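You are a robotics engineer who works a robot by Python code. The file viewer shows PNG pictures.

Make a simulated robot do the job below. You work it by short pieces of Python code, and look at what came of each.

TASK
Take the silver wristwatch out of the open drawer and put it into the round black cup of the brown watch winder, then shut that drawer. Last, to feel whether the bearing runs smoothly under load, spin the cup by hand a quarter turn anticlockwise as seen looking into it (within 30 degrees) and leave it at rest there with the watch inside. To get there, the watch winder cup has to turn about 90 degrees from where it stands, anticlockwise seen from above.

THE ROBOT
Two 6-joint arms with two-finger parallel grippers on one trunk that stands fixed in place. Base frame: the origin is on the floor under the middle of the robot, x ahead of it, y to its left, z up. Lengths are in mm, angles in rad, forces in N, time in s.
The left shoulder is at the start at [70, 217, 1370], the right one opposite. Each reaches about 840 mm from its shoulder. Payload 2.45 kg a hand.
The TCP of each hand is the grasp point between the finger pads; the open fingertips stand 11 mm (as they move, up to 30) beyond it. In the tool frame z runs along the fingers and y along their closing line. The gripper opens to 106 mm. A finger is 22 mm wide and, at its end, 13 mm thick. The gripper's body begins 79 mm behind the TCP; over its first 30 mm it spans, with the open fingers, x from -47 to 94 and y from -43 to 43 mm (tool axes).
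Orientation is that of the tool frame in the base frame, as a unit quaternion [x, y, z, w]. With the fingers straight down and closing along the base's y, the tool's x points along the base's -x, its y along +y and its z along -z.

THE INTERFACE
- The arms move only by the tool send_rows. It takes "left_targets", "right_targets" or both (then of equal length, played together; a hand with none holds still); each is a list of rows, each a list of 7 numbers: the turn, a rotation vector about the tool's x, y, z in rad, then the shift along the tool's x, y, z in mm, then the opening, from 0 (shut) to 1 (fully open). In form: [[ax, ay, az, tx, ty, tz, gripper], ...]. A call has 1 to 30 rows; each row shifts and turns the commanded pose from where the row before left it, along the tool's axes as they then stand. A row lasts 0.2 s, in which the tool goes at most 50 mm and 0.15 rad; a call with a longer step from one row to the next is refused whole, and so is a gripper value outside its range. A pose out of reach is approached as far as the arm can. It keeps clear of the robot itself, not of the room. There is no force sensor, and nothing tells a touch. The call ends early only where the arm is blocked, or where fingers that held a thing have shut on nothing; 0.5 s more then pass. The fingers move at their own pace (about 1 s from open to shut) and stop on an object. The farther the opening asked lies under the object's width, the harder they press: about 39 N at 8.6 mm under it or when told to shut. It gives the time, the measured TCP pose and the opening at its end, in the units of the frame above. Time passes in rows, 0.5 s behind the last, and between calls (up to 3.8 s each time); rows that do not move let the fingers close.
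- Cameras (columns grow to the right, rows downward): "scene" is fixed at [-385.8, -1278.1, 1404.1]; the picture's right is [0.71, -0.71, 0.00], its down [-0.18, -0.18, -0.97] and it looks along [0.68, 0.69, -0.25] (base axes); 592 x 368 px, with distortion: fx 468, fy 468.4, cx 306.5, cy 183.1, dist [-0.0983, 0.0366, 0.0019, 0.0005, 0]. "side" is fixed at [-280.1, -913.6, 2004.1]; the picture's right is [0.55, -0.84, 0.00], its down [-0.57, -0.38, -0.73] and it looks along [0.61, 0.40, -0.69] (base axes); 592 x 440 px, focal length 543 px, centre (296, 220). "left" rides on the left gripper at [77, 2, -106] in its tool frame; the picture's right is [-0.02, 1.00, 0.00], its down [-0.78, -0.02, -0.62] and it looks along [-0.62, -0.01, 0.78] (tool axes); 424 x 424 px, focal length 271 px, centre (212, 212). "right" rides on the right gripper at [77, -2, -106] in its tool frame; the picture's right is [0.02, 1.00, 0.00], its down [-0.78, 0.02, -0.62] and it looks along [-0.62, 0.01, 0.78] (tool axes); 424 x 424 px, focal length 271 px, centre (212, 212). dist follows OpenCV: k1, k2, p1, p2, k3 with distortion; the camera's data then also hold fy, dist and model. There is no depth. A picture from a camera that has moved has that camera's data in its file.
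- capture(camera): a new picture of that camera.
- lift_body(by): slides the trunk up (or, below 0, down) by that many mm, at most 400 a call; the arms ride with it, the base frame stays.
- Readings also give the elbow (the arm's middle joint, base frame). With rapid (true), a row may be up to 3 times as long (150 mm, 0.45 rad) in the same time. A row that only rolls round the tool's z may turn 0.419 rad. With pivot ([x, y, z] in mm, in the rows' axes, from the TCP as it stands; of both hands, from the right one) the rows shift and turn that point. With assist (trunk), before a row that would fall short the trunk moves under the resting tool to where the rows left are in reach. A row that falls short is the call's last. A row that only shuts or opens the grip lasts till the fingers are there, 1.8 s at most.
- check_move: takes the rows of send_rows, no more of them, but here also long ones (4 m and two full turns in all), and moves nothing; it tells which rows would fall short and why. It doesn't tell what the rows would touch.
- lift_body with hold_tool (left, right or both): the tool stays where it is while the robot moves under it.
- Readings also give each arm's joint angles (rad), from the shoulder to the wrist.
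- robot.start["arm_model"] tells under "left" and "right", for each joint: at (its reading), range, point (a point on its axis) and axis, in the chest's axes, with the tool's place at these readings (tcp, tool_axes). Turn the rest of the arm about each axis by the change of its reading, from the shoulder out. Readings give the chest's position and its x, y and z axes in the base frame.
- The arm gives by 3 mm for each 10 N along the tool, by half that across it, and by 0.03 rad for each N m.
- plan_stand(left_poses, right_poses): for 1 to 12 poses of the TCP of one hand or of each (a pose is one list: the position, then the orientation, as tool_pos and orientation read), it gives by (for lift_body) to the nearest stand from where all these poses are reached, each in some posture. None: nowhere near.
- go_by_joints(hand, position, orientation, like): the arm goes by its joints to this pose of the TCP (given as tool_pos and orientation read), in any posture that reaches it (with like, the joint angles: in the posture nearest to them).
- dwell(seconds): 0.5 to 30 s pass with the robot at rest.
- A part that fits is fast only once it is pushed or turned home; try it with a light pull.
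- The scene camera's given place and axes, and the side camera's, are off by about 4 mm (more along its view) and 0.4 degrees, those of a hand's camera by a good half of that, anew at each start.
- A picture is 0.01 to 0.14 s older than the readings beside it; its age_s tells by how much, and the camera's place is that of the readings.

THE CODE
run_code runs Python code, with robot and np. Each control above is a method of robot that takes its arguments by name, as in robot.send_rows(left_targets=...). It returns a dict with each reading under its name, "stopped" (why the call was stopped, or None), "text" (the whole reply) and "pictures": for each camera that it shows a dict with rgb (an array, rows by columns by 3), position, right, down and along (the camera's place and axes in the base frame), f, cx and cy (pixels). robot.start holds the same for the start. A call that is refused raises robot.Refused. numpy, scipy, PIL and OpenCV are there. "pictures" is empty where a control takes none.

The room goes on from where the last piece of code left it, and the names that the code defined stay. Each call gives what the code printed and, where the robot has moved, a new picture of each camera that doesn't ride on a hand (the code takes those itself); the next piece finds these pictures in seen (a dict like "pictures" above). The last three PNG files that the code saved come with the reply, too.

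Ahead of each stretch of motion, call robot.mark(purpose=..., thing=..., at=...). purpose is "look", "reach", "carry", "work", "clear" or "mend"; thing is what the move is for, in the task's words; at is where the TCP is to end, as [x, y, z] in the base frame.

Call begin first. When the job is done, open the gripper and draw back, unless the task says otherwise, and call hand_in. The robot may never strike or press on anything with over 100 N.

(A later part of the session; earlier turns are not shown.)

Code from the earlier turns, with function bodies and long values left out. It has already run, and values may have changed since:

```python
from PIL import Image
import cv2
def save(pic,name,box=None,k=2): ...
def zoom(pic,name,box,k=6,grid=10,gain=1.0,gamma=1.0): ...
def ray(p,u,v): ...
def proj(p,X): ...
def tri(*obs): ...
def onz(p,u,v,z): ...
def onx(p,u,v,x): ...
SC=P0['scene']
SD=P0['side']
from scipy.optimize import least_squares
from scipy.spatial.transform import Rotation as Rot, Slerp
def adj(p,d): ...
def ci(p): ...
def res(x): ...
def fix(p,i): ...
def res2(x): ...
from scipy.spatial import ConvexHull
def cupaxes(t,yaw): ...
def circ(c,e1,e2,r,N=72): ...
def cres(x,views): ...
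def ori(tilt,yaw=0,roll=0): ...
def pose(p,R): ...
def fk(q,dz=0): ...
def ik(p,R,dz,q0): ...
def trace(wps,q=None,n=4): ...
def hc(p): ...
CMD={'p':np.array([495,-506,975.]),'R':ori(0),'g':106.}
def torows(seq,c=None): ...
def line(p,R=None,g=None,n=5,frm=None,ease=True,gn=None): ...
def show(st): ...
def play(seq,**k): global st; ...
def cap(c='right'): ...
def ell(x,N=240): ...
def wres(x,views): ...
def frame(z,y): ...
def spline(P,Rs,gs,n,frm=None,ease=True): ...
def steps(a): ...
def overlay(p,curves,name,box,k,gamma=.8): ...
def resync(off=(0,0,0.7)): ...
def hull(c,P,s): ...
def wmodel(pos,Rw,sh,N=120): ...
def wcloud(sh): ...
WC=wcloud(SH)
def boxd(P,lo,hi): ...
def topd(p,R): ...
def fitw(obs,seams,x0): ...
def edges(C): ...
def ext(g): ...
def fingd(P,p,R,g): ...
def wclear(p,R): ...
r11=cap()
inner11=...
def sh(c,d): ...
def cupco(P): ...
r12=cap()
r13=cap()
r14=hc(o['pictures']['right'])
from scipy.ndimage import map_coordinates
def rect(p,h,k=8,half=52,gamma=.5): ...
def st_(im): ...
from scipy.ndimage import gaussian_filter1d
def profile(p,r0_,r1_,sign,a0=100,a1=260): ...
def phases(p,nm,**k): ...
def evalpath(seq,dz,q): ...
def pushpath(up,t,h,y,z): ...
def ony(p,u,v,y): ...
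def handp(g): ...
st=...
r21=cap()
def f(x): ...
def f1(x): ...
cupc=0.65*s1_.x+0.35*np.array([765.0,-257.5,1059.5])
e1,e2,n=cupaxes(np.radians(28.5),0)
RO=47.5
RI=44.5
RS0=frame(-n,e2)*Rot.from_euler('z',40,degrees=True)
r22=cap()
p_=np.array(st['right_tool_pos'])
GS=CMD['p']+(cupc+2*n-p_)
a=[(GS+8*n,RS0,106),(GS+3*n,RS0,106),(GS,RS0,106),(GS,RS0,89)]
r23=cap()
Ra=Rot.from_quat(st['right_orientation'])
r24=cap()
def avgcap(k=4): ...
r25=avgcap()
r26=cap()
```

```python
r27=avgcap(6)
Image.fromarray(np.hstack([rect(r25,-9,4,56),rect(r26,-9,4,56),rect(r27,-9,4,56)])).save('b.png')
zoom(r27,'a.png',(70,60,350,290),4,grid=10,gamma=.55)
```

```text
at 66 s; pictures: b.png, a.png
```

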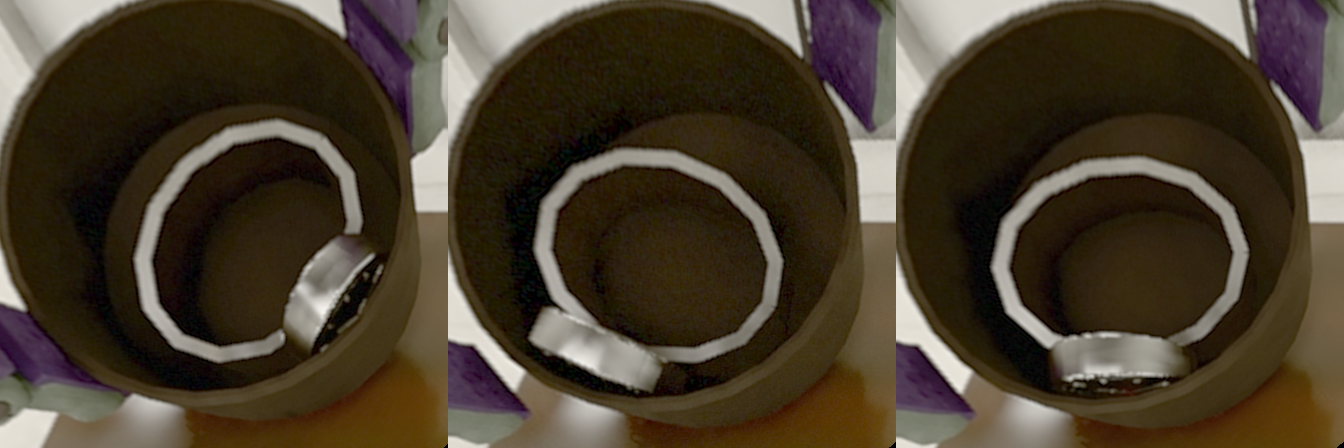

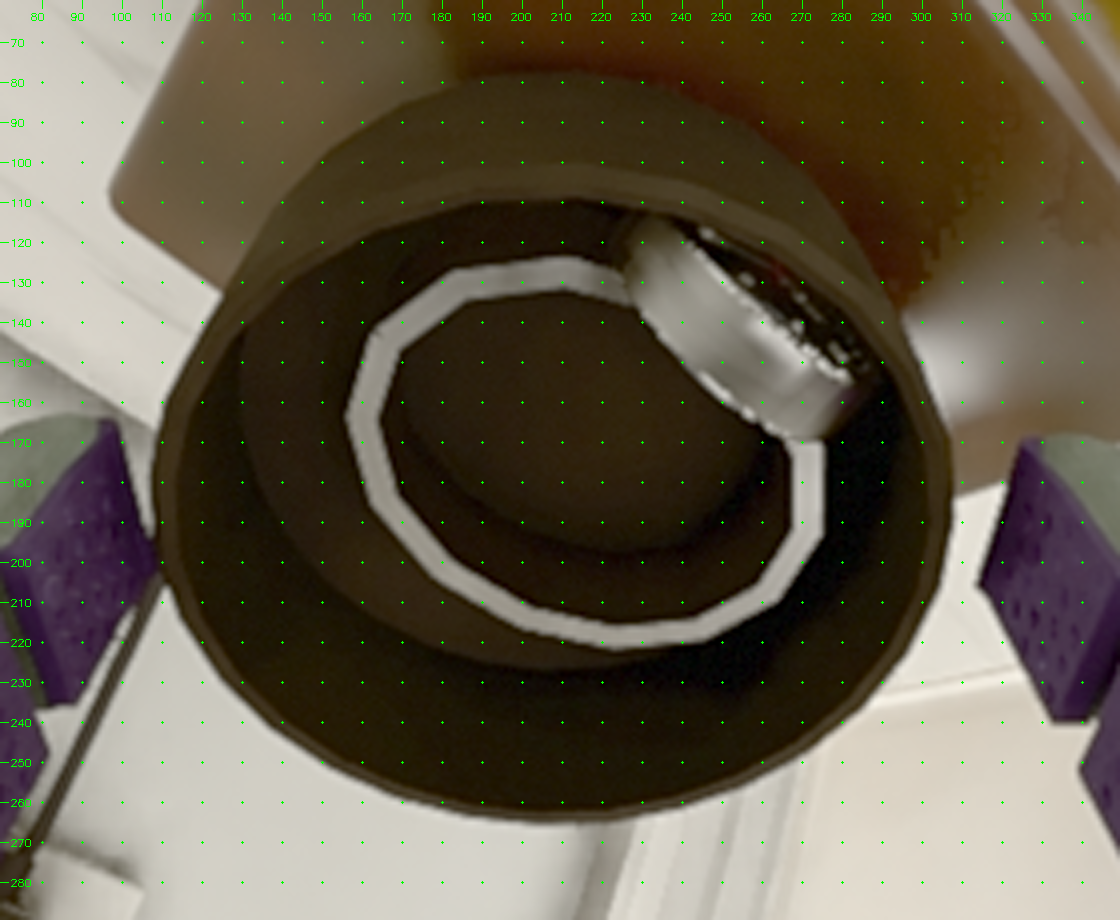

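```python
def rimfit(p,c0):
    # inner rim edge, dark inside to lighter rim, found radially; centre refitted with fixed radius
    c=c0.copy();g=np.asarray(p['rgb'],float).mean(2)
    for it,wd in enumerate((3.5,1.8,1.2)):
        A=np.radians(np.arange(0,360,4));Rr=np.arange(43.4-wd,43.4+wd,0.1)
        P=c+Rr[None,:,None]*(np.cos(A)[:,None,None]*e1+np.sin(A)[:,None,None]*e2);uv=proj(p,P.reshape(-1,3))
        im=np.clip(map_coordinates(g,[uv[:,1],uv[:,0]],order=1),0,24).reshape(len(A),-1)
        i=gaussian_filter1d(im,3,axis=1,order=1).argmax(1);U=uv.reshape(len(A),-1,2)[np.arange(len(A)),i]
        c=least_squares(lambda x:np.array(hull(p,circ(x,e1,e2,43.4),U)),c,loss='soft_l1',f_scale=.5).x
    return c
def flat(p,c,h=-11.5,k=4,half=50):
    g=np.arange(-half,half,1/k);A,B=np.meshgrid(-g,-g,indexing='ij');uv=proj(p,c+h*n+A.reshape(-1,1)*e1+B.reshape(-1,1)*e2)
    return map_coordinates(np.asarray(p['rgb'],float).mean(2),[uv[:,1],uv[:,0]],order=1).reshape(len(g),-1)*(np.hypot(A,B)<41.5)
from scipy.ndimage import gaussian_filter
from scipy.optimize import minimize
def watchfit(p,nm='',c0=None):
    c=rimfit(p,np.array([765.5,-259,1059.5]) if c0 is None else c0);F=flat(p,c);B=gaussian_filter((F>55).astype(float),3)
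    t=np.radians(np.arange(40,321,5));ring=np.c_[23.8*np.cos(t),30.1*np.sin(t)];cs_=np.array([[x_,y_] for x_ in(25,28) for y_ in range(-14,15,4)])
    def sc_(x):
        Rm=np.array([[np.cos(x[2]),-np.sin(x[2])],[np.sin(x[2]),np.cos(x[2])]])
        def v(Q): Q=Q@Rm.T+x[:2];return map_coordinates(B,[(50-Q[:,0])*4,(50-Q[:,1])*4],order=1).mean()
        return -(v(ring*x[3])+0.15*v(cs_))
    best=min((minimize(sc_,[a_,b_,th,1],method='Nelder-Mead',options={'initial_simplex':np.array([a_,b_,th,1])+np.vstack([np.zeros(4),np.diag([2,2,.2,.02])])}) for th in np.radians(np.arange(0,360,30)) for a_,b_ in((-5,0),(0,-5),(0,5),(5,0))),key=lambda s:s.fun)
    x=best.x;o=[round(float(np.degrees(np.arctan2(x[1]+d*np.sin(x[2]),x[0]+d*np.cos(x[2])))%360)) for d in(5,10,15)]
    print(nm,'cup',c.round(1),'ring',x[:2].round(1),'dial %.1f'%(np.degrees(x[2])%360),'scale %.3f score %.2f'%(x[3],-best.fun),'COM az',o);return c,x
for nm,p in(('r14',r14),('r21',r21),('r23',r23),('r25',r25),('r26',r26),('r27',r27)): c27,_=watchfit(p,nm)
print(st['right_tool_pos'],(np.array(st['right_tool_pos'])-c27)@np.c_[e1,e2,n])
```

```text
r14 cup [ 764.3 -260.1 1061.5] ring [-6.3 -3.4] dial 152.7 scale 0.959 score 1.09 COM az [186, 176, 170]
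r21 cup [ 764.  -257.3 1061.3] ring [-6.  -2.9] dial 152.5 scale 0.959 score 1.03 COM az [183, 173, 168]
r23 cup [ 765.  -256.6 1061.7] ring [-6.  -2.9] dial 151.6 scale 0.961 score 0.99 COM az [183, 173, 167]
r25 cup [ 765.2 -260.3 1061.7] ring [-5.4 -5.6] dial 233.3 scale 0.969 score 1.01 COM az [229, 230, 231]
r26 cup [ 763.2 -260.8 1061.5] ring [-7.2  3.8] dial 156.3 scale 0.949 score 1.03 COM az [154, 154, 155]
r27 cup [ 763.6 -259.5 1060.6] ring [-7.7 -0.4] dial 183.2 scale 0.961 score 1.06 COM az [183, 183, 183]
[765.2, -259.4, 1056.7] [-0.45949576  0.08029328 -4.13641673]
at 66 s; pictures: none, as the robot has not moved
```

```python
GS=GS+CMD['R'].apply([0,-1,0])+1.5*n
def rollR(a): return frame(-n,e2)*Rot.from_euler('z',-a,degrees=True)   # a: anticlockwise angle of the hand
robot.mark(purpose='mend',thing='watch winder cup',at=list(map(float,GS.round())))
a=line(GS,rollR(10),106,n=5);a+=[(GS,rollR(10),88.5)]
sp=line(GS,rollR(110),88.5,n=12,frm=a[-1]);sp2=line(GS,rollR(160),88.5,n=5,frm=sp[-1])
c=robot.check_move(right_targets=torows(a+sp+sp2))['text'];print(c)
if 'every row' in c:
    play(a);r28=avgcap(3);watchfit(r28,'gripped at hand 10')
    play(sp);r29=cap();watchfit(r29,'hand 110')
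    Image.fromarray(np.hstack([rect(r28,-9,5,56),rect(r29,-9,5,56)])).save('b.png')
```

```text
every row is in reach
t 67.7 stopped None pos [765.6, -258.7, 1059.2] cmd [ 764.8 -260.1 1060.1] rot err [0.1 0.  0.2] gap 93.2 q [0.984, 0.072, 0.0, 0.703, 0.065, -1.185, -0.23] chest [6.2, -1.4, 1385.1]
gripped at hand 10 cup [ 763.4 -257.9 1061.2] ring [-8.1 -0.4] dial 186.4 scale 0.963 score 1.01 COM az [184, 185, 185]
t 70.5 stopped None pos [767.3, -258.7, 1062.4] cmd [ 764.8 -260.1 1060.1] rot err [-0.3  0.3  0. ] gap 93.2 q [0.993, 0.072, 0.0, 0.693, 0.059, -1.19, -1.976] chest [6.5, -1.6, 1385.1]
hand 110 cup [ 766.  -260.4 1062.9] ring [-12.3  24.8] dial 317.9 scale -0.000 score 1.02 COM az [112, 105, 94]
at 71 s; pictures: scene, side, b.png
```

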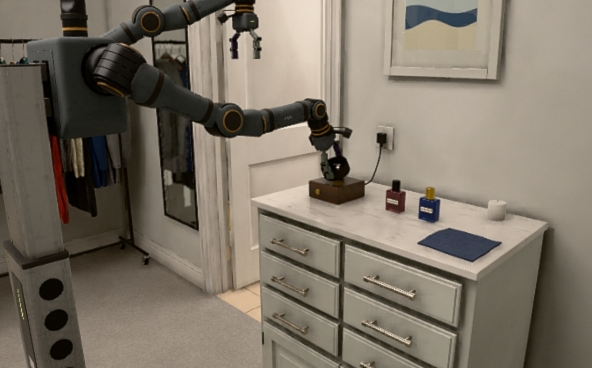

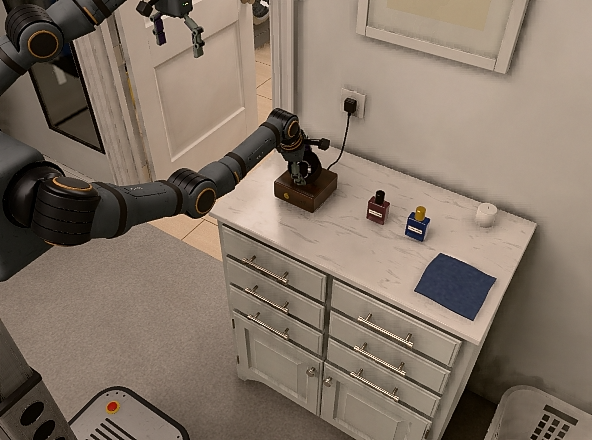

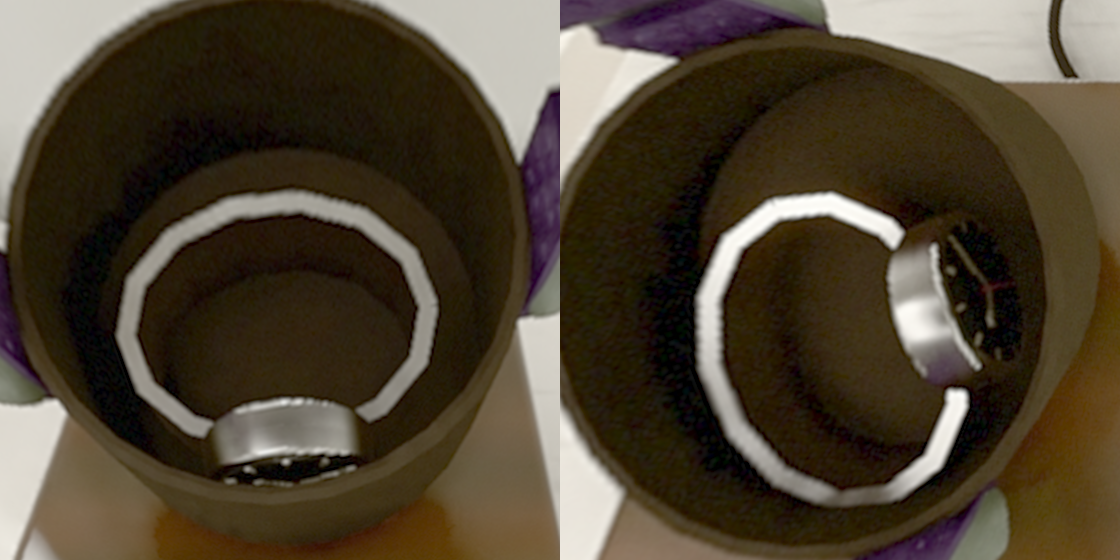

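```python
def watchfit(p,nm='',c0=None):
    c=rimfit(p,np.array([765.5,-259,1061]) if c0 is None else c0);F=flat(p,c);B=gaussian_filter((F>55).astype(float),3)
    t=np.radians(np.arange(40,321,5));ring=0.962*np.c_[23.8*np.cos(t),30.1*np.sin(t)];cs_=np.array([[x_,y_] for x_ in(22,25,28) for y_ in range(-14,15,4)])
    def sc_(x):
        Rm=np.array([[np.cos(x[2]),-np.sin(x[2])],[np.sin(x[2]),np.cos(x[2])]])
        def v(Q): Q=Q@Rm.T+x[:2];return map_coordinates(B,[(50-Q[:,0])*4,(50-Q[:,1])*4],order=1).mean()
        return -(v(ring)+0.1*v(cs_))
    best=min((minimize(sc_,[a_,b_,th],method='Nelder-Mead',options={'initial_simplex':np.array([a_,b_,th])+np.vstack([np.zeros(3),np.diag([2,2,.2])])}) for th in np.radians(np.arange(120,331,30)) for a_,b_ in((-7,0),(-13,0),(-8,-8),(-8,8),(0,12),(0,-10))),key=lambda s:s.fun)
    x=best.x;o=[round(float(np.degrees(np.arctan2(x[1]+d*np.sin(x[2]),x[0]+d*np.cos(x[2])))%360)) for d in(6,10,14)]
    cr=[round(float(np.linalg.norm(x[:2]+32.6*np.array([np.cos(x[2]),np.sin(x[2])])+s_*16.9*np.array([-np.sin(x[2]),np.cos(x[2])]))),1) for s_ in(-1,1)]
    print(nm,'cup',c.round(1),'ring',x[:2].round(1),'dial %.1f'%(np.degrees(x[2])%360),'score %.2f'%(-best.fun),'COM az',o,'case corners r',cr);return c,x
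r30=avgcap(4)
for nm,p in(('r21',r21),('r23',r23),('r25',r25),('r27',r27),('r28',r28),('r29',r29),('r30',r30)): watchfit(p,nm)
from scipy.spatial import Delaunay
Hh=ConvexHull(WC);T=WC[Hh.simplices];c0=WC.mean(0);vol=np.abs(np.linalg.det(T-c0))/6;print('hull centroid',(((T.sum(1)+c0)/4)*vol[:,None]).sum(0)/vol.sum())
A_=np.hstack([SD['rgb'][140:220,265:345],seen['side']['rgb'][140:220,265:345]]);B_=np.hstack([SC['rgb'][140:220,295:375],seen['scene']['rgb'][140:220,295:375]])
zoom(np.vstack([A_,B_]),'a.png',(0,0,160,160),6,grid=10,gamma=.7)
```

```text
r21 cup [ 764.  -257.2 1061.3] ring [-6.1 -2.8] dial 153.6 score 1.01 COM az [181, 174, 170] case corners r [38.6, 43.0]
r23 cup [ 765.  -256.6 1061.8] ring [-6.1 -2.8] dial 151.9 score 0.98 COM az [180, 173, 168] case corners r [38.4, 42.8]
r25 cup [ 765.1 -260.3 1061.9] ring [-5.4 -5.6] dial 233.9 score 1.00 COM az [230, 231, 231] case corners r [44.1, 43.3]
r27 cup [ 763.8 -259.4 1060.3] ring [-7.6 -0.4] dial 183.4 score 1.03 COM az [183, 183, 183] case corners r [43.7, 43.6]
r28 cup [ 763.3 -257.9 1061.3] ring [-8.2 -0.4] dial 186.6 score 1.00 COM az [184, 185, 185] case corners r [44.4, 44.0]
r29 cup [ 766.  -260.4 1062.9] ring [-13.5   1.4] dial 293.7 score 0.90 COM az [200, 219, 235] case corners r [38.6, 26.4]
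r30 cup [ 765.8 -260.5 1063.6] ring [-13.3   0.9] dial 292.8 score 0.89 COM az [203, 221, 237] case corners r [39.2, 27.1]
hull centroid [ 5.56794453 -0.         -5.29641523]
at 71 s; pictures: a.png
```

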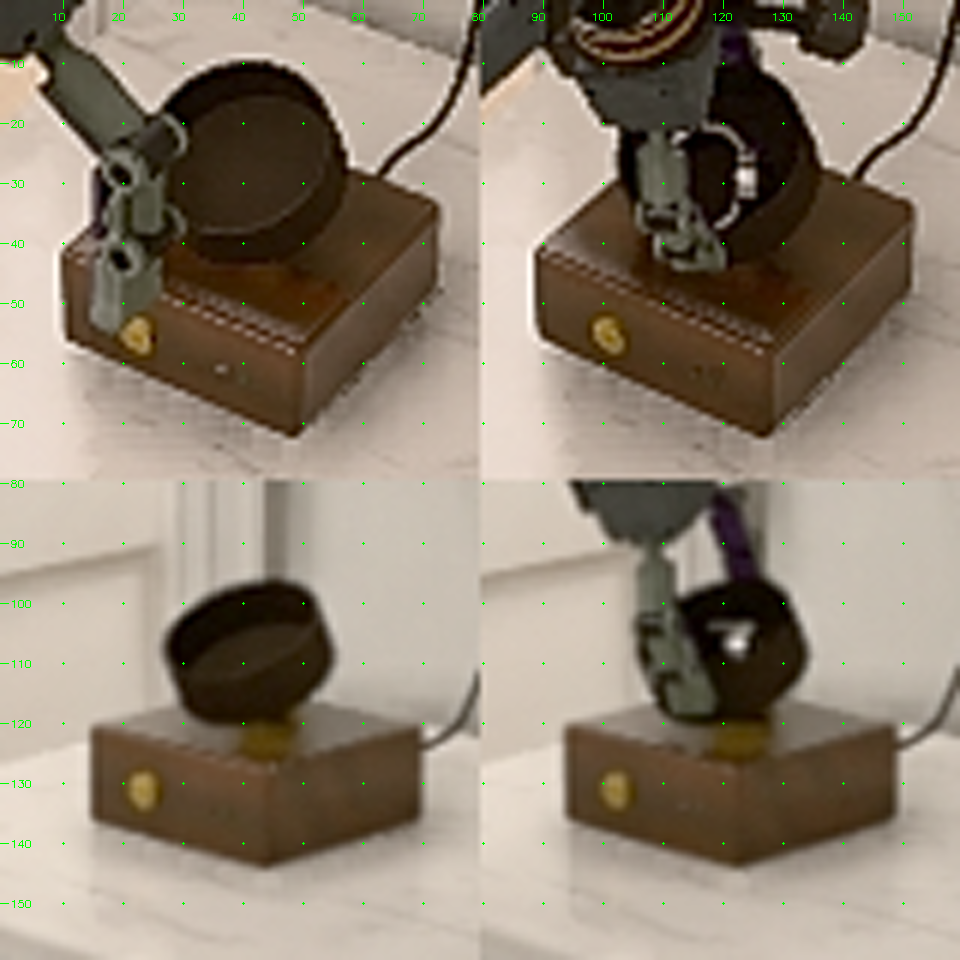

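```python
def sim(mus,ds,pose0,prog,dt=2e-4,Rw=0.0438):
    K=len(mus);mu=np.array(mus);d=np.array(ds)*1e-3
    t=np.radians(np.arange(0,360,22.5));V=np.vstack([np.c_[25*np.cos(t),31.2*np.sin(t)],[[32.6,16.9],[32.6,-16.9]]])*1e-3
    Fp=np.array([[30,0],[0,31],[-25,0],[0,-31]])*1e-3
    w=np.stack([np.array([.25+(dd-.00125)/.055,.25,.25-(dd-.00125)/.055,.25]) for dd in d]).clip(0.005)
    th=np.full(K,np.radians(pose0[2]));p=np.array(pose0[:2])*1e-3+d[:,None]*np.c_[np.cos(th),np.sin(th)];p=p[:,0]+1j*p[:,1]
    Vc=(V[:,0]+1j*V[:,1])[None]-d[:,None];Fc=(Fp[:,0]+1j*Fp[:,1])[None]-d[:,None]
    v=np.zeros(K,complex);om=np.zeros(K);sf=np.zeros((K,4),complex);sw=np.zeros(Vc.shape);k=1e5;c=200;rho=0;out=[]
    for tgt,T in prog:
        N=int(T/dt);r0_=rho
        for i in range(N+1500):
            rho=r0_+(tgt-r0_)*min(1,i/N);e=np.exp(1j*th)[:,None]
            r=Fc*e;u=v[:,None]+1j*om[:,None]*r;sf+=u*dt;lim=mu[:,None]*8.62*w
            sf*=np.minimum(1,lim/(k*np.abs(sf)+1e-12));f=-(k*sf+c*u);f*=np.minimum(1,lim/(np.abs(f)+1e-12))
            F=f.sum(1)-4.68*np.exp(-1j*np.radians(rho));M=(np.conj(r)*f).imag.sum(1)
            r=Vc*e;P=p[:,None]+r;nn=P/np.abs(P);pen=np.abs(P)-Rw;u=(v[:,None]+1j*om[:,None]*r)/nn
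            Nn=np.where(pen>0,np.maximum(0,k*pen+2*c*u.real),0);lim=mu[:,None]*Nn;sw=np.clip(sw+u.imag*dt,-lim/k,lim/k)
            f=(-Nn-1j*np.clip(k*sw+c*u.imag,-lim,lim))*nn;F+=f.sum(1);M+=(np.conj(r)*f).imag.sum(1)
            v+=F*dt;om+=M/4.6e-4*dt;p+=v*dt;th+=om*dt
        ro=np.exp(1j*np.radians(rho));ring=(p-d*np.exp(1j*th))*ro*1e3
        out.append((ring,(np.degrees(th)+rho)%360,np.degrees(np.angle(p*ro))%360,np.abs(p)*1e3))
    return out
mus=[m for m in(.3,.35,.4,.45,.5) for _ in range(3)];ds=[5.6,10,14]*5
o1=sim(mus,ds,[-6.8,-2.8,152],[(80,2)])
o2=sim(mus,ds,[-7.6,-0.8,186.6],[(100,2.4),(47,1.2),(27,.5),(12,.4),(-8,.5)])
print('seen: ring(-5.4,-5.6) dial 234 ; ring(-13.3,0.9) dial 293')
for i in range(15):
    print(mus[i],ds[i],np.round(o1[0][0][i],1),round(o1[0][1][i]),'|',np.round(o2[0][0][i],1),round(o2[0][1][i]),'| balance angle after turning back to 133,80,60,45,25:',[round(32.7+t_-(o[2][i]-180)) for o,t_ in zip(o2,(100,47,27,12,-8))])
```

```text
seen: ring(-5.4,-5.6) dial 234 ; ring(-13.3,0.9) dial 293
0.3 5.6 (-4.2-6.4j) 240 | (-11.6-5.1j) 300 | balance angle after turning back to 133,80,60,45,25: [84, 84, 81, 81, 81]
0.3 10 (-4.1-6.6j) 240 | (-11.7-4.8j) 296 | balance angle after turning back to 133,80,60,45,25: [71, 70, 70, 70, 70]
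0.3 14 (-4.1-6.7j) 240 | (-11.9-4.2j) 291 | balance angle after turning back to 133,80,60,45,25: [64, 64, 64, 64, 64]
0.35 5.6 (-4.3-6.4j) 239 | (-11.7-4.9j) 298 | balance angle after turning back to 133,80,60,45,25: [85, 85, 83, 83, 83]
0.35 10 (-4.3-6.5j) 239 | (-11.8-4.7j) 295 | balance angle after turning back to 133,80,60,45,25: [71, 71, 71, 71, 71]
0.35 14 (-4.2-6.6j) 239 | (-11.9-4.3j) 292 | balance angle after turning back to 133,80,60,45,25: [64, 64, 64, 64, 64]
0.4 5.6 (-4.5-6.3j) 237 | (-11.8-4.6j) 296 | balance angle after turning back to 133,80,60,45,25: [87, 87, 87, 85, 85]
0.4 10 (-4.4-6.4j) 237 | (-11.9-4.5j) 294 | balance angle after turning back to 133,80,60,45,25: [73, 73, 72, 72, 72]
0.4 14 (-4.4-6.5j) 237 | (-12-4.2j) 291 | balance angle after turning back to 133,80,60,45,25: [64, 64, 64, 64, 64]
0.45 5.6 (-4.7-6.2j) 235 | (-11.8-4.5j) 294 | balance angle after turning back to 133,80,60,45,25: [88, 88, 88, 87, 87]
0.45 10 (-4.6-6.3j) 235 | (-11.9-4.4j) 292 | balance angle after turning back to 133,80,60,45,25: [73, 73, 73, 73, 73]
0.45 14 (-4.6-6.3j) 235 | (-11.9-4.2j) 291 | balance angle after turning back to 133,80,60,45,25: [65, 65, 64, 64, 64]
0.5 5.6 (1.5-7.4j) 232 | (0.2-7.2j) 287 | balance angle after turning back to 133,80,60,45,25: [34, 36, 36, 36, 36]
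0.5 10 (-1.9-6.9j) 233 | (0.3-7.2j) 287 | balance angle after turning back to 133,80,60,45,25: [32, 32, 32, 32, 32]
0.5 14 (-3.5-6.6j) 234 | (0.2-7.2j) 287 | balance angle after turning back to 133,80,60,45,25: [31, 31, 31, 31, 31]
at 71 s; pictures: none, as the robot has not moved
```

```python
robot.mark(purpose='mend',thing='watch winder cup',at=list(map(float,GS.round())))
play(line(GS,rollR(22),88.5,n=10))   # cup angle = hand angle + 22.7
r31=avgcap(3);watchfit(r31,'cup at 45')
Image.fromarray(np.hstack([rect(r30,-9,5,56),rect(r31,-9,5,56)])).save('b.png')
zoom(np.hstack([p['rgb'][70:280,100:325] for p in(r28,r30,r31)]),'a.png',(0,0,675,210),2.3,grid=0,gamma=.5)
```

```text
t 73.0 stopped None pos [764.4, -257.9, 1058.4] cmd [ 764.8 -260.1 1060.1] rot err [-0.   0.2 -0. ] gap 93.2 q [0.99, 0.07, 0.0, 0.693, 0.065, -1.185, -0.442] chest [4.4, -1.9, 1384.1]
cup at 45 cup [ 762.5 -258.7 1060.1] ring [-2.8 11.7] dial 200.7 score 0.67 COM az [131, 146, 157] case corners r [42.4, 31.5]
at 73 s; pictures: scene, side, b.png, a.png
```

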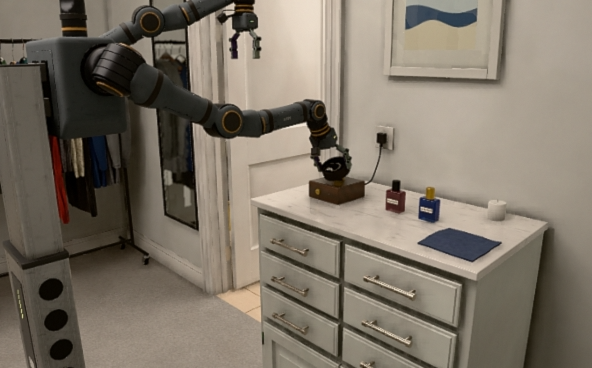

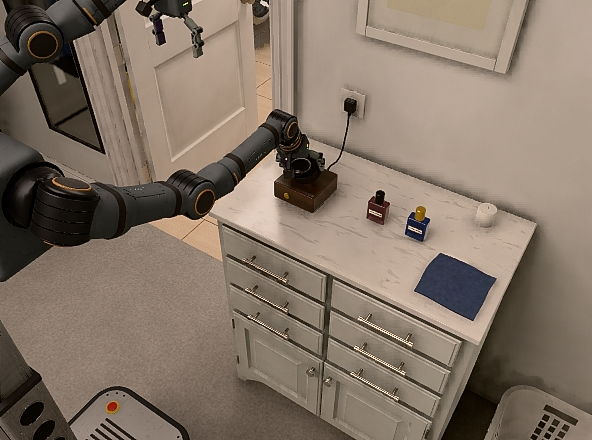

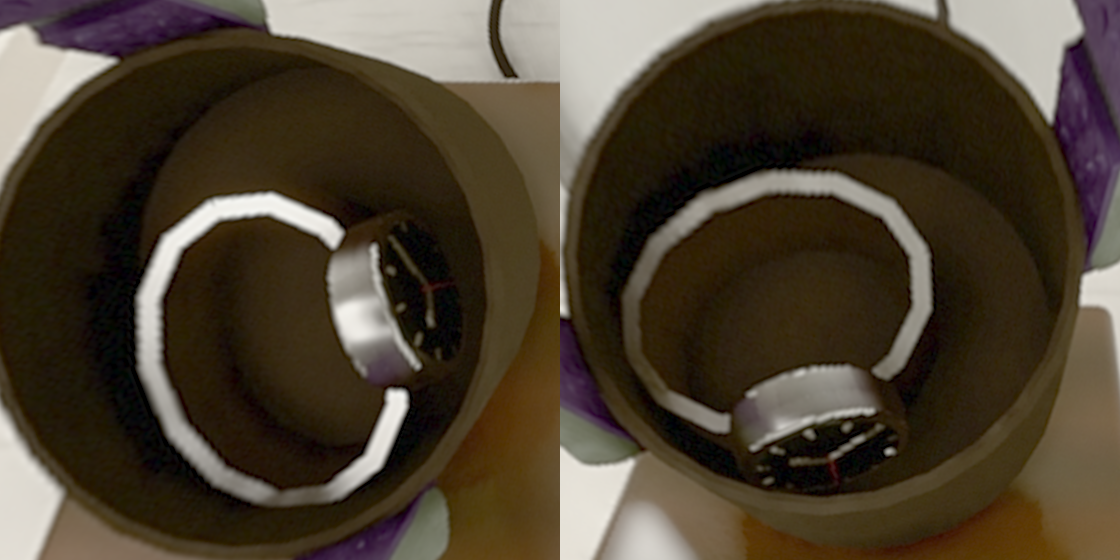

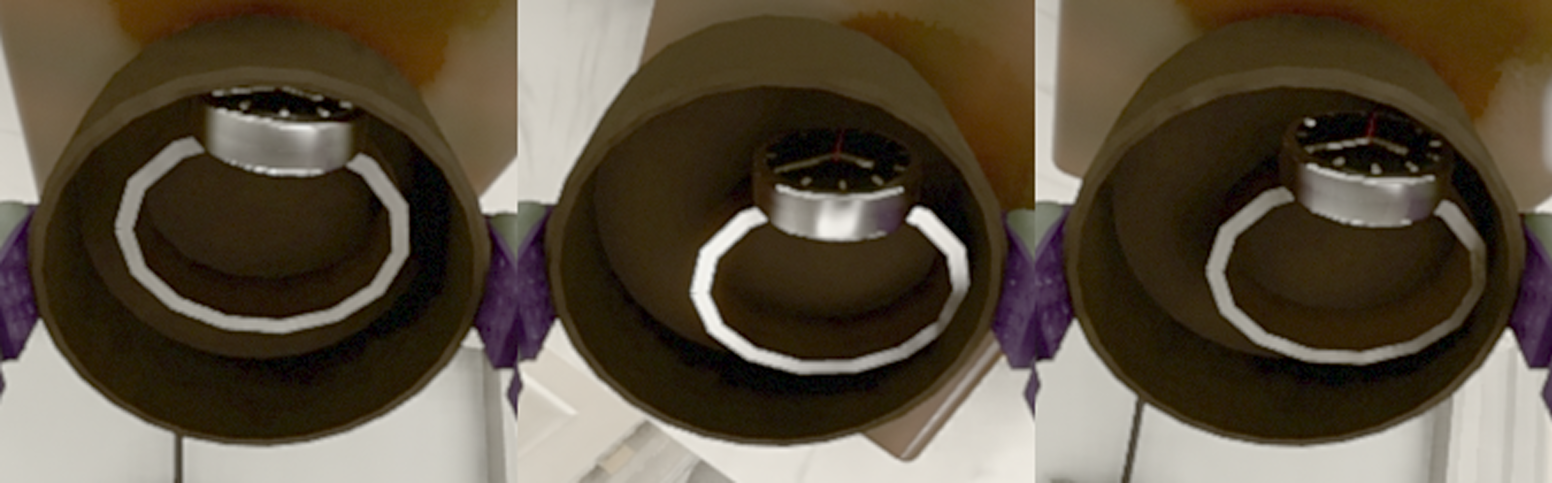

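```python
watchfit(avgcap(3),'settled at 45')
robot.mark(purpose='work',thing='watch winder cup',at=list(map(float,GS.round())))
play(line(GS,rollR(60),88.5,n=6))
r32=avgcap(3);watchfit(r32,'held at 83')
robot.mark(purpose='clear',thing='watch winder cup',at=list(map(float,(GS+130*n).round())))
play([(GS,CMD['R'],94),(GS,CMD['R'],106)])
r33=cap();watchfit(r33,'let go')
Image.fromarray(np.hstack([rect(r32,-9,5,56),rect(r33,-9,5,56)])).save('b.png')
```

```text
settled at 45 cup [ 762.6 -258.7 1060. ] ring [-2.8 11.7] dial 200.7 score 0.67 COM az [131, 146, 157] case corners r [42.4, 31.5]
t 74.6 stopped None pos [766.2, -259.0, 1059.3] cmd [ 764.8 -260.1 1060.1] rot err [-0.3  0.1  0. ] gap 93.2 q [0.99, 0.072, 0.0, 0.698, 0.068, -1.192, -1.105] chest [6.1, -2.1, 1385.5]
held at 83 cup [ 764.  -258.4 1060.5] ring [-9.1  8.2] dial 236.2 score 0.83 COM az [166, 181, 192] case corners r [42.4, 31.3]
t 75.7 stopped None pos [765.1, -257.2, 1060.4] cmd [ 764.8 -260.1 1060.1] rot err [0.1 0.2 0. ] gap 106.0 q [0.984, 0.07, 0.0, 0.703, 0.063, -1.189, -1.105] chest [7.3, -0.8, 1385.9]
let go cup [ 763.1 -260.3 1061.6] ring [-11.2   5.2] dial 250.6 score 0.89 COM az [182, 196, 207] case corners r [42.9, 31.7]
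at 76 s; pictures: scene, side, b.png
```

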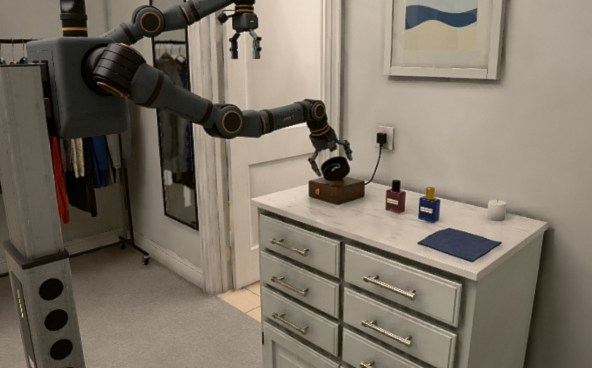

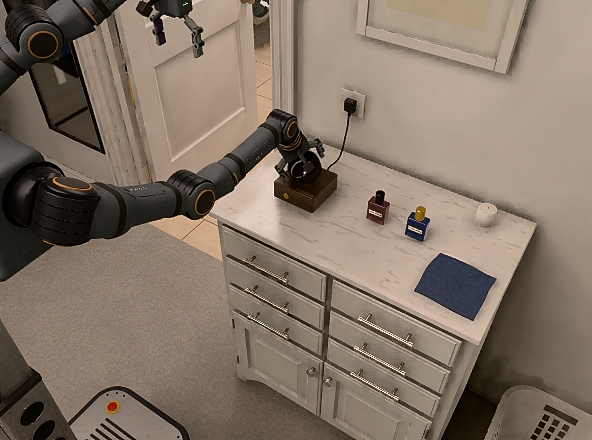

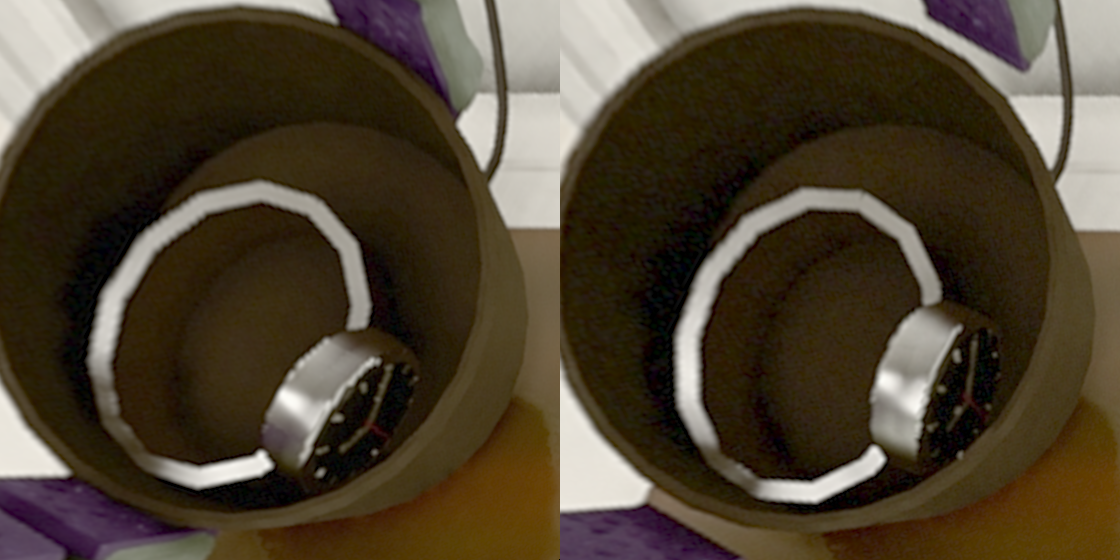

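```python
r34=avgcap(6);watchfit(r34,'rest')
def facet(p,nm,sectors):
    c=rimfit(p,np.array([765,-259.5,1061])) if nm not in('r11','r12') else np.array([764.5,-259.4,1061])
    g=np.asarray(p['rgb'],float).mean(2);res_=[];tot=0
    for a0,a1,rr in sectors:
        A=np.radians(np.arange(a0,a1,0.4));Rr=np.arange(rr-1.8,rr+1.8,0.05)
        P=c+Rr[None,:,None]*(np.cos(A)[:,None,None]*e1+np.sin(A)[:,None,None]*e2);uv=proj(p,P.reshape(-1,3))
        im=map_coordinates(g,[uv[:,1],uv[:,0]],order=3).reshape(len(A),-1);d=gaussian_filter1d(gaussian_filter1d(im,2,axis=0),6,axis=1,order=1);r=[]
        for k,ii in enumerate(d.argmax(1)):
            s=slice(max(0,ii-14),ii+15);w_=np.clip(d[k,s],0,None)**2;r.append((w_*Rr[s]).sum()/(w_.sum()+1e-9))
        r=np.array(r);u=A-A.mean();X=np.c_[np.cos(28*A),np.sin(28*A),np.vander(u,4)];co=np.linalg.lstsq(X,r,rcond=None)[0];z=co[0]+1j*co[1]
        res_.append('%.1f(a%.2f,n%.2f)'%(np.degrees(np.angle(z))/28%(360/28),abs(z),(r-X@co).std()));tot+=z/(r-X@co).var()
    print(nm,res_,'-> %.1f'%(np.degrees(np.angle(tot))/28%(360/28)))
facet(r12,'r12',[(110,180,43.4),(180,250,43.4),(-25,25,46.3)])
facet(r13,'r13',[(190,260,43.4),(-40,-12,46.3),(2,40,46.3)])
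facet(r14,'r14',[(190,260,43.4),(-40,-12,46.3),(2,40,46.3)])
facet(r21,'r21',[(60,120,43.4),(-110,-50,46.3),(-50,10,46.3)])
facet(r23,'r23',[(70,120,43.4),(-100,-45,46.3),(-45,10,46.3)])
facet(r25,'r25',[(145,200,43.4),(-15,40,46.3),(40,95,46.3)])
facet(r27,'r27',[(215,285,43.4),(-15,40,46.3),(40,95,46.3)])
facet(r28,'r28',[(215,260,43.4),(-45,10,46.3),(20,65,46.3)])
facet(r30,'r30',[(240,340,43.4),(55,110,46.3),(110,165,46.3)])
facet(r32,'r32',[(240,310,43.4),(5,60,46.3),(60,115,46.3)])
facet(r34,'r34',[(250,310,43.4),(5,60,46.3),(60,115,46.3)])
Image.fromarray(np.hstack([rect(r33,-9,5,56),rect(r34,-9,5,56)])).save('b.png')
```

```text
rest cup [ 763.1 -260.3 1061.5] ring [-11.2   5.3] dial 250.8 score 0.89 COM az [182, 196, 207] case corners r [42.8, 31.6]
r12 ['12.7(a0.10,n0.02)', '6.2(a0.07,n0.29)', '12.3(a0.19,n0.16)'] -> 12.7
r13 ['2.1(a0.10,n0.03)', '2.2(a0.03,n0.01)', '2.6(a0.04,n0.02)'] -> 2.3
r14 ['7.5(a0.10,n0.03)', '7.7(a0.03,n0.01)', '8.1(a0.02,n0.02)'] -> 7.7
r21 ['8.8(a0.11,n0.03)', '7.7(a0.04,n0.02)', '10.1(a0.03,n0.03)'] -> 8.5
r23 ['9.0(a0.11,n0.02)', '8.4(a0.03,n0.02)', '8.9(a0.03,n0.02)'] -> 8.8
r25 ['11.6(a0.10,n0.03)', '11.2(a0.04,n0.02)', '12.0(a0.06,n0.02)'] -> 11.6
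r27 ['11.4(a0.12,n0.03)', '11.8(a0.04,n0.02)', '12.1(a0.04,n0.03)'] -> 11.7
r28 ['0.9(a0.11,n0.02)', '11.3(a0.09,n0.27)', '2.0(a0.03,n0.02)'] -> 1.1
r30 ['10.1(a0.08,n0.30)', '11.2(a0.04,n0.02)', '11.3(a0.07,n0.05)'] -> 11.2
r32 ['12.8(a0.10,n0.03)', '12.0(a0.09,n0.05)', '12.7(a0.10,n0.04)'] -> 12.6
r34 ['0.6(a0.11,n0.03)', '0.2(a0.03,n0.02)', '1.9(a0.04,n0.02)'] -> 0.9
at 76 s; pictures: b.png
```

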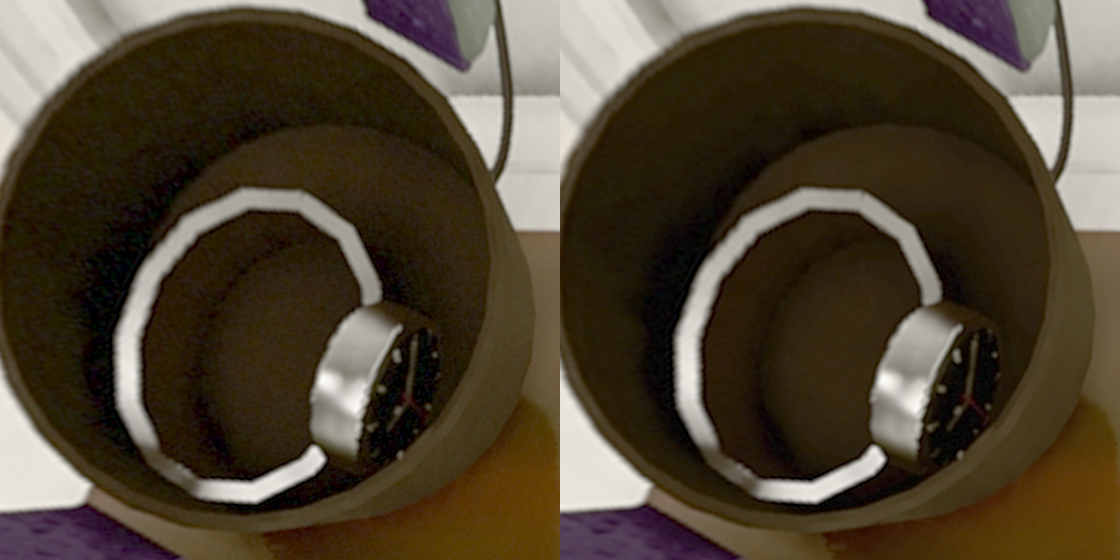

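```python
r35=avgcap(30)
c35=rimfit(r35,np.array([765,-259.5,1061]))
g=np.asarray(r35['rgb']).mean(2);hp=g-gaussian_filter(np.clip(g,0,40),4)
im=np.clip(128+hp*35,0,255);zoom(np.dstack([im]*3),'a.png',(95,65,325,280),5,grid=0)
zoom(np.clip(r35['rgb']*6,0,255),'b.png',(95,65,325,280),5,grid=0,gamma=.8)
for a_ in (13.8,26.7,39.5,103.8,116.7,129.5,193.8,206.7,219.5,283.8,296.7,309.5): print(a_,((proj(r35,c35+44.8*(np.cos(np.radians(a_))*e1+np.sin(np.radians(a_))*e2))[0]-[95,65]+.5)*5).round())
```

```text
13.8 [274. 904.]
26.7 [351. 946.]
39.5 [433. 975.]
103.8 [859. 922.]
116.7 [930. 872.]
129.5 [991. 809.]
193.8 [993. 368.]
206.7 [910. 287.]
219.5 [802. 224.]
283.8 [195. 335.]
296.7 [131. 424.]
309.5 [ 97. 519.]
at 76 s; pictures: a.png, b.png
```

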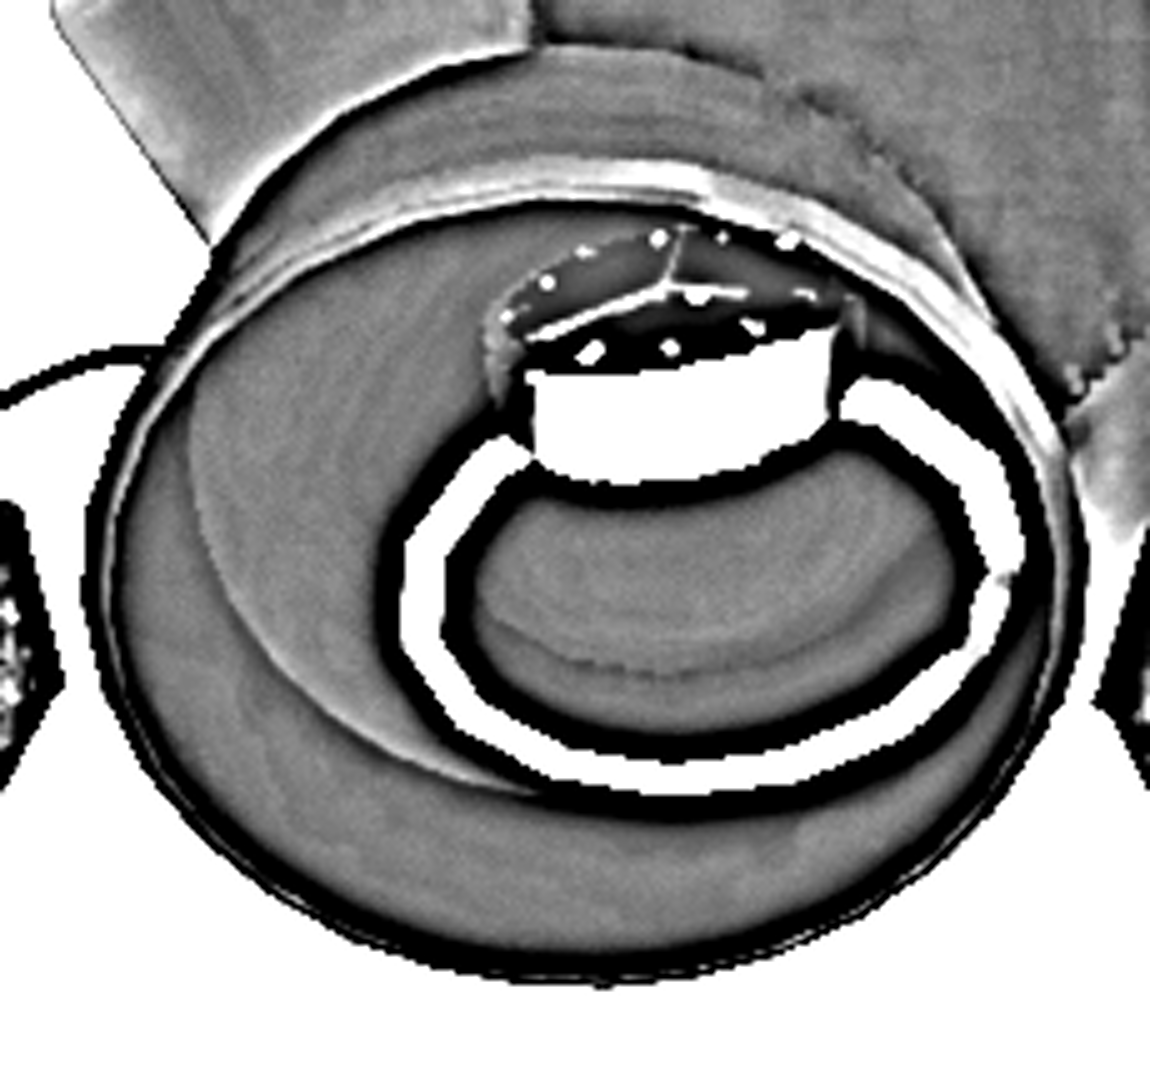

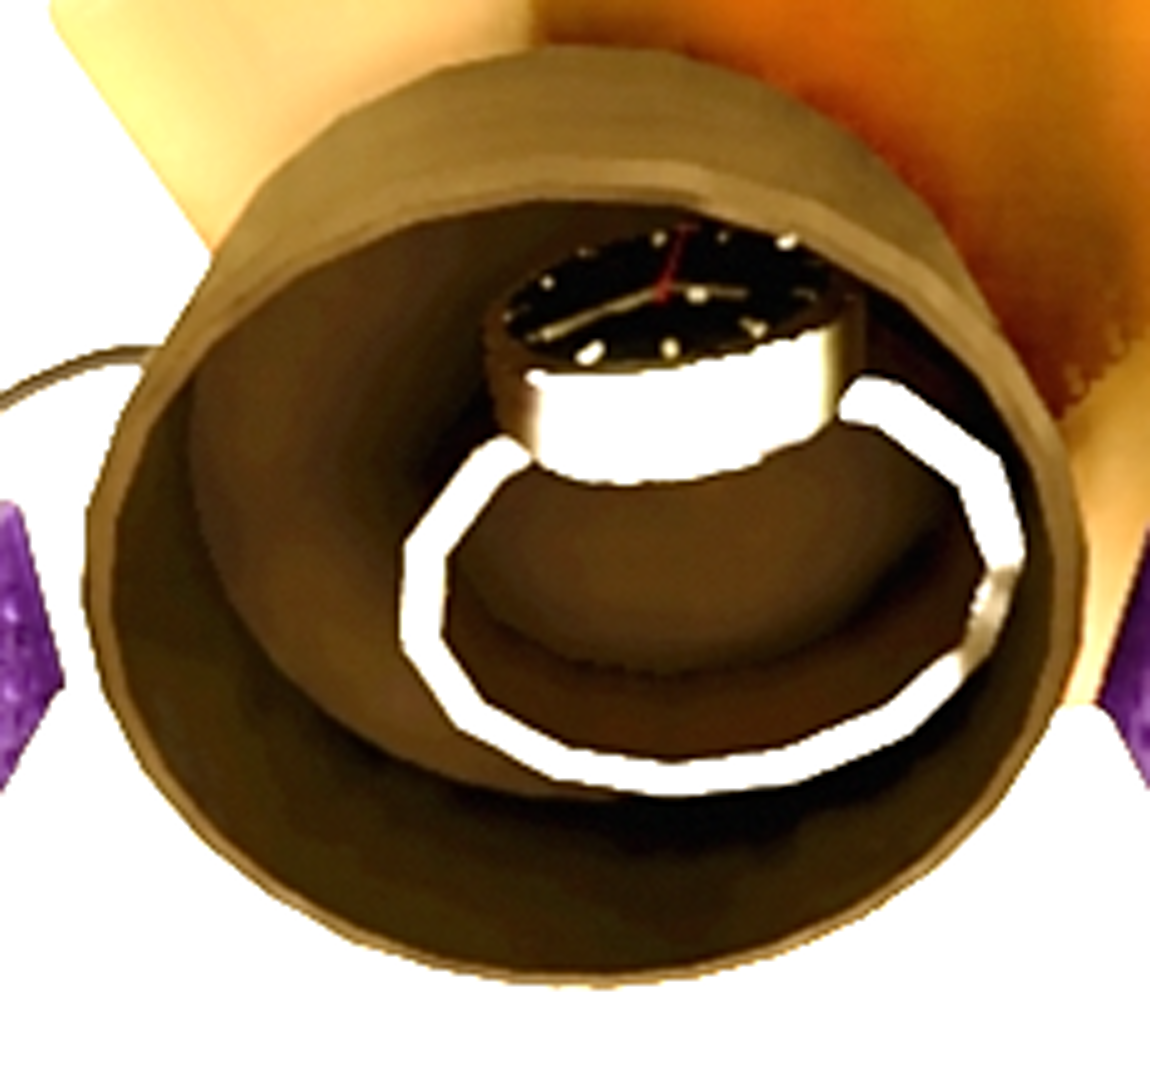

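```python
def unwrap(p,nm,shift):
    c=rimfit(p,np.array([765,-259.5,1061])) if nm not in('r11','r12') else np.array([764.5,-259.4,1061])
    A=np.radians(np.arange(40,220,0.15)+shift);Rr=np.arange(49,40,-0.1)
    P=c+Rr[:,None,None]*(np.cos(A)[None,:,None]*e1+np.sin(A)[None,:,None]*e2);uv=proj(p,P.reshape(-1,3))
    im=map_coordinates(np.asarray(p['rgb'],float).mean(2),[uv[:,1],uv[:,0]],order=3).reshape(len(Rr),-1)
    base=gaussian_filter1d(np.clip(np.median(im[32:52],0),0,45),90)
    o=np.dstack([np.clip(140+(im-base)*16,0,255).astype(np.uint8)]*3).copy()
    cv2.putText(o,nm,(2,14),0,.5,(255,0,0),1)
    for a_ in range(50,220,10): cv2.putText(o,str(a_),(int((a_-40)/.15)-10,88),0,.35,(0,255,0),1)
    return o
L_=[('r11',r11,0),('r12',r12,0),('r14',r14,7.7),('r21',r21,8.5),('r23',r23,8.8),('r25',r25,88.8),('r27',r27,37.4),('r28',r28,39.7),('r30',r30,139.7),('r31',r31,51.7),('r32',r32,89.7),('r35',r35,103.8)]
Image.fromarray(np.vstack([unwrap(p,nm,s_) for nm,p,s_ in L_])).save('a.png')
```

```text
at 76 s; pictures: a.png
```

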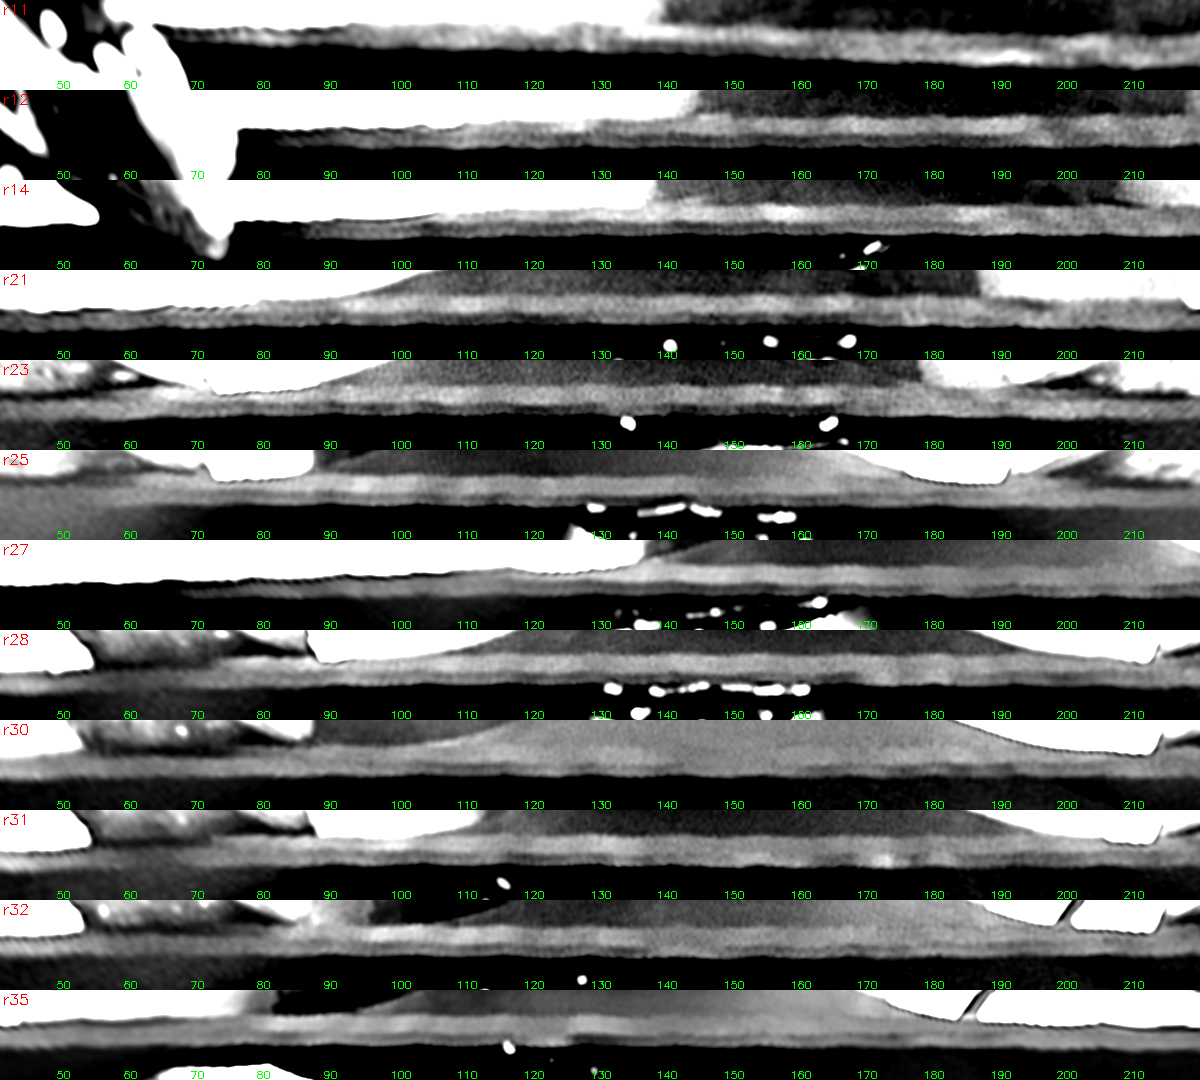

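```python
AA=np.arange(60,280,0.5)
def wear(p,nm,shift,lo,hi):
    c=rimfit(p,np.array([765,-259.5,1061])) if nm not in('r11','r12') else np.array([764.5,-259.4,1061])
    if nm=='r11': c=least_squares(lambda x:np.array(hull(p,circ(x,e1,e2,43.4),inner11)),c).x
    A=np.radians(AA+shift);Rr=np.arange(44.7,45.7,0.1)
    P=c+Rr[:,None,None]*(np.cos(A)[None,:,None]*e1+np.sin(A)[None,:,None]*e2);uv=proj(p,P.reshape(-1,3))
    s=map_coordinates(np.asarray(p['rgb'],float).mean(2),[uv[:,1],uv[:,0]],order=3).reshape(len(Rr),-1).mean(0)
    m=(AA>=lo)&(AA<=hi);b=gaussian_filter1d(s*m,16)/(gaussian_filter1d(m*1.,16)+1e-9)
    return np.where(m,gaussian_filter1d(s,2)-b,np.nan)
ref={'r14':wear(r14,'r14',7.7,135,235),'r21':wear(r21,'r21',8.5,95,185),'r23':wear(r23,'r23',8.8,95,178),'r25':wear(r25,'r25',88.8,92,170),'r27':wear(r27,'r27',37.4,140,235),'r28':wear(r28,'r28',39.7,110,195),'r32':wear(r32,'r32',89.7,97,190),'r35':wear(r35,'r35',103.8,85,172)}
import warnings;warnings.simplefilter('ignore')
Tm=np.nanmean(list(ref.values()),0)
def cc(a,b):
    m=~np.isnan(a+b);return round(float(np.corrcoef(a[m],b[m])[0,1]),2)
for nm,p,s0,lo,hi in(('r11',r11,0,138,235),('r12',r12,0,138,235),('r35',r35,103.8,85,172)):
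    T_=Tm if nm!='r35' else np.nanmean([v for k,v in ref.items() if k!='r35'],0)
    print(nm,[(k,cc(wear(p,nm,s0-k*360/28,lo+k*360/28,hi+k*360/28),T_)) for k in range(-3,4)])
```

```text
r11 [(-3, 0.04), (-2, -0.01), (-1, -0.21), (0, 0.02), (1, -0.17), (2, 0.13), (3, 0.39)]
r12 [(-3, -0.03), (-2, 0.08), (-1, -0.29), (0, -0.21), (1, 0.12), (2, -0.13), (3, 0.31)]
r35 [(-3, 0.41), (-2, -0.15), (-1, -0.29), (0, 0.17), (1, -0.06), (2, 0.32), (3, 0.03)]
at 76 s; pictures: none, as the robot has not moved
```

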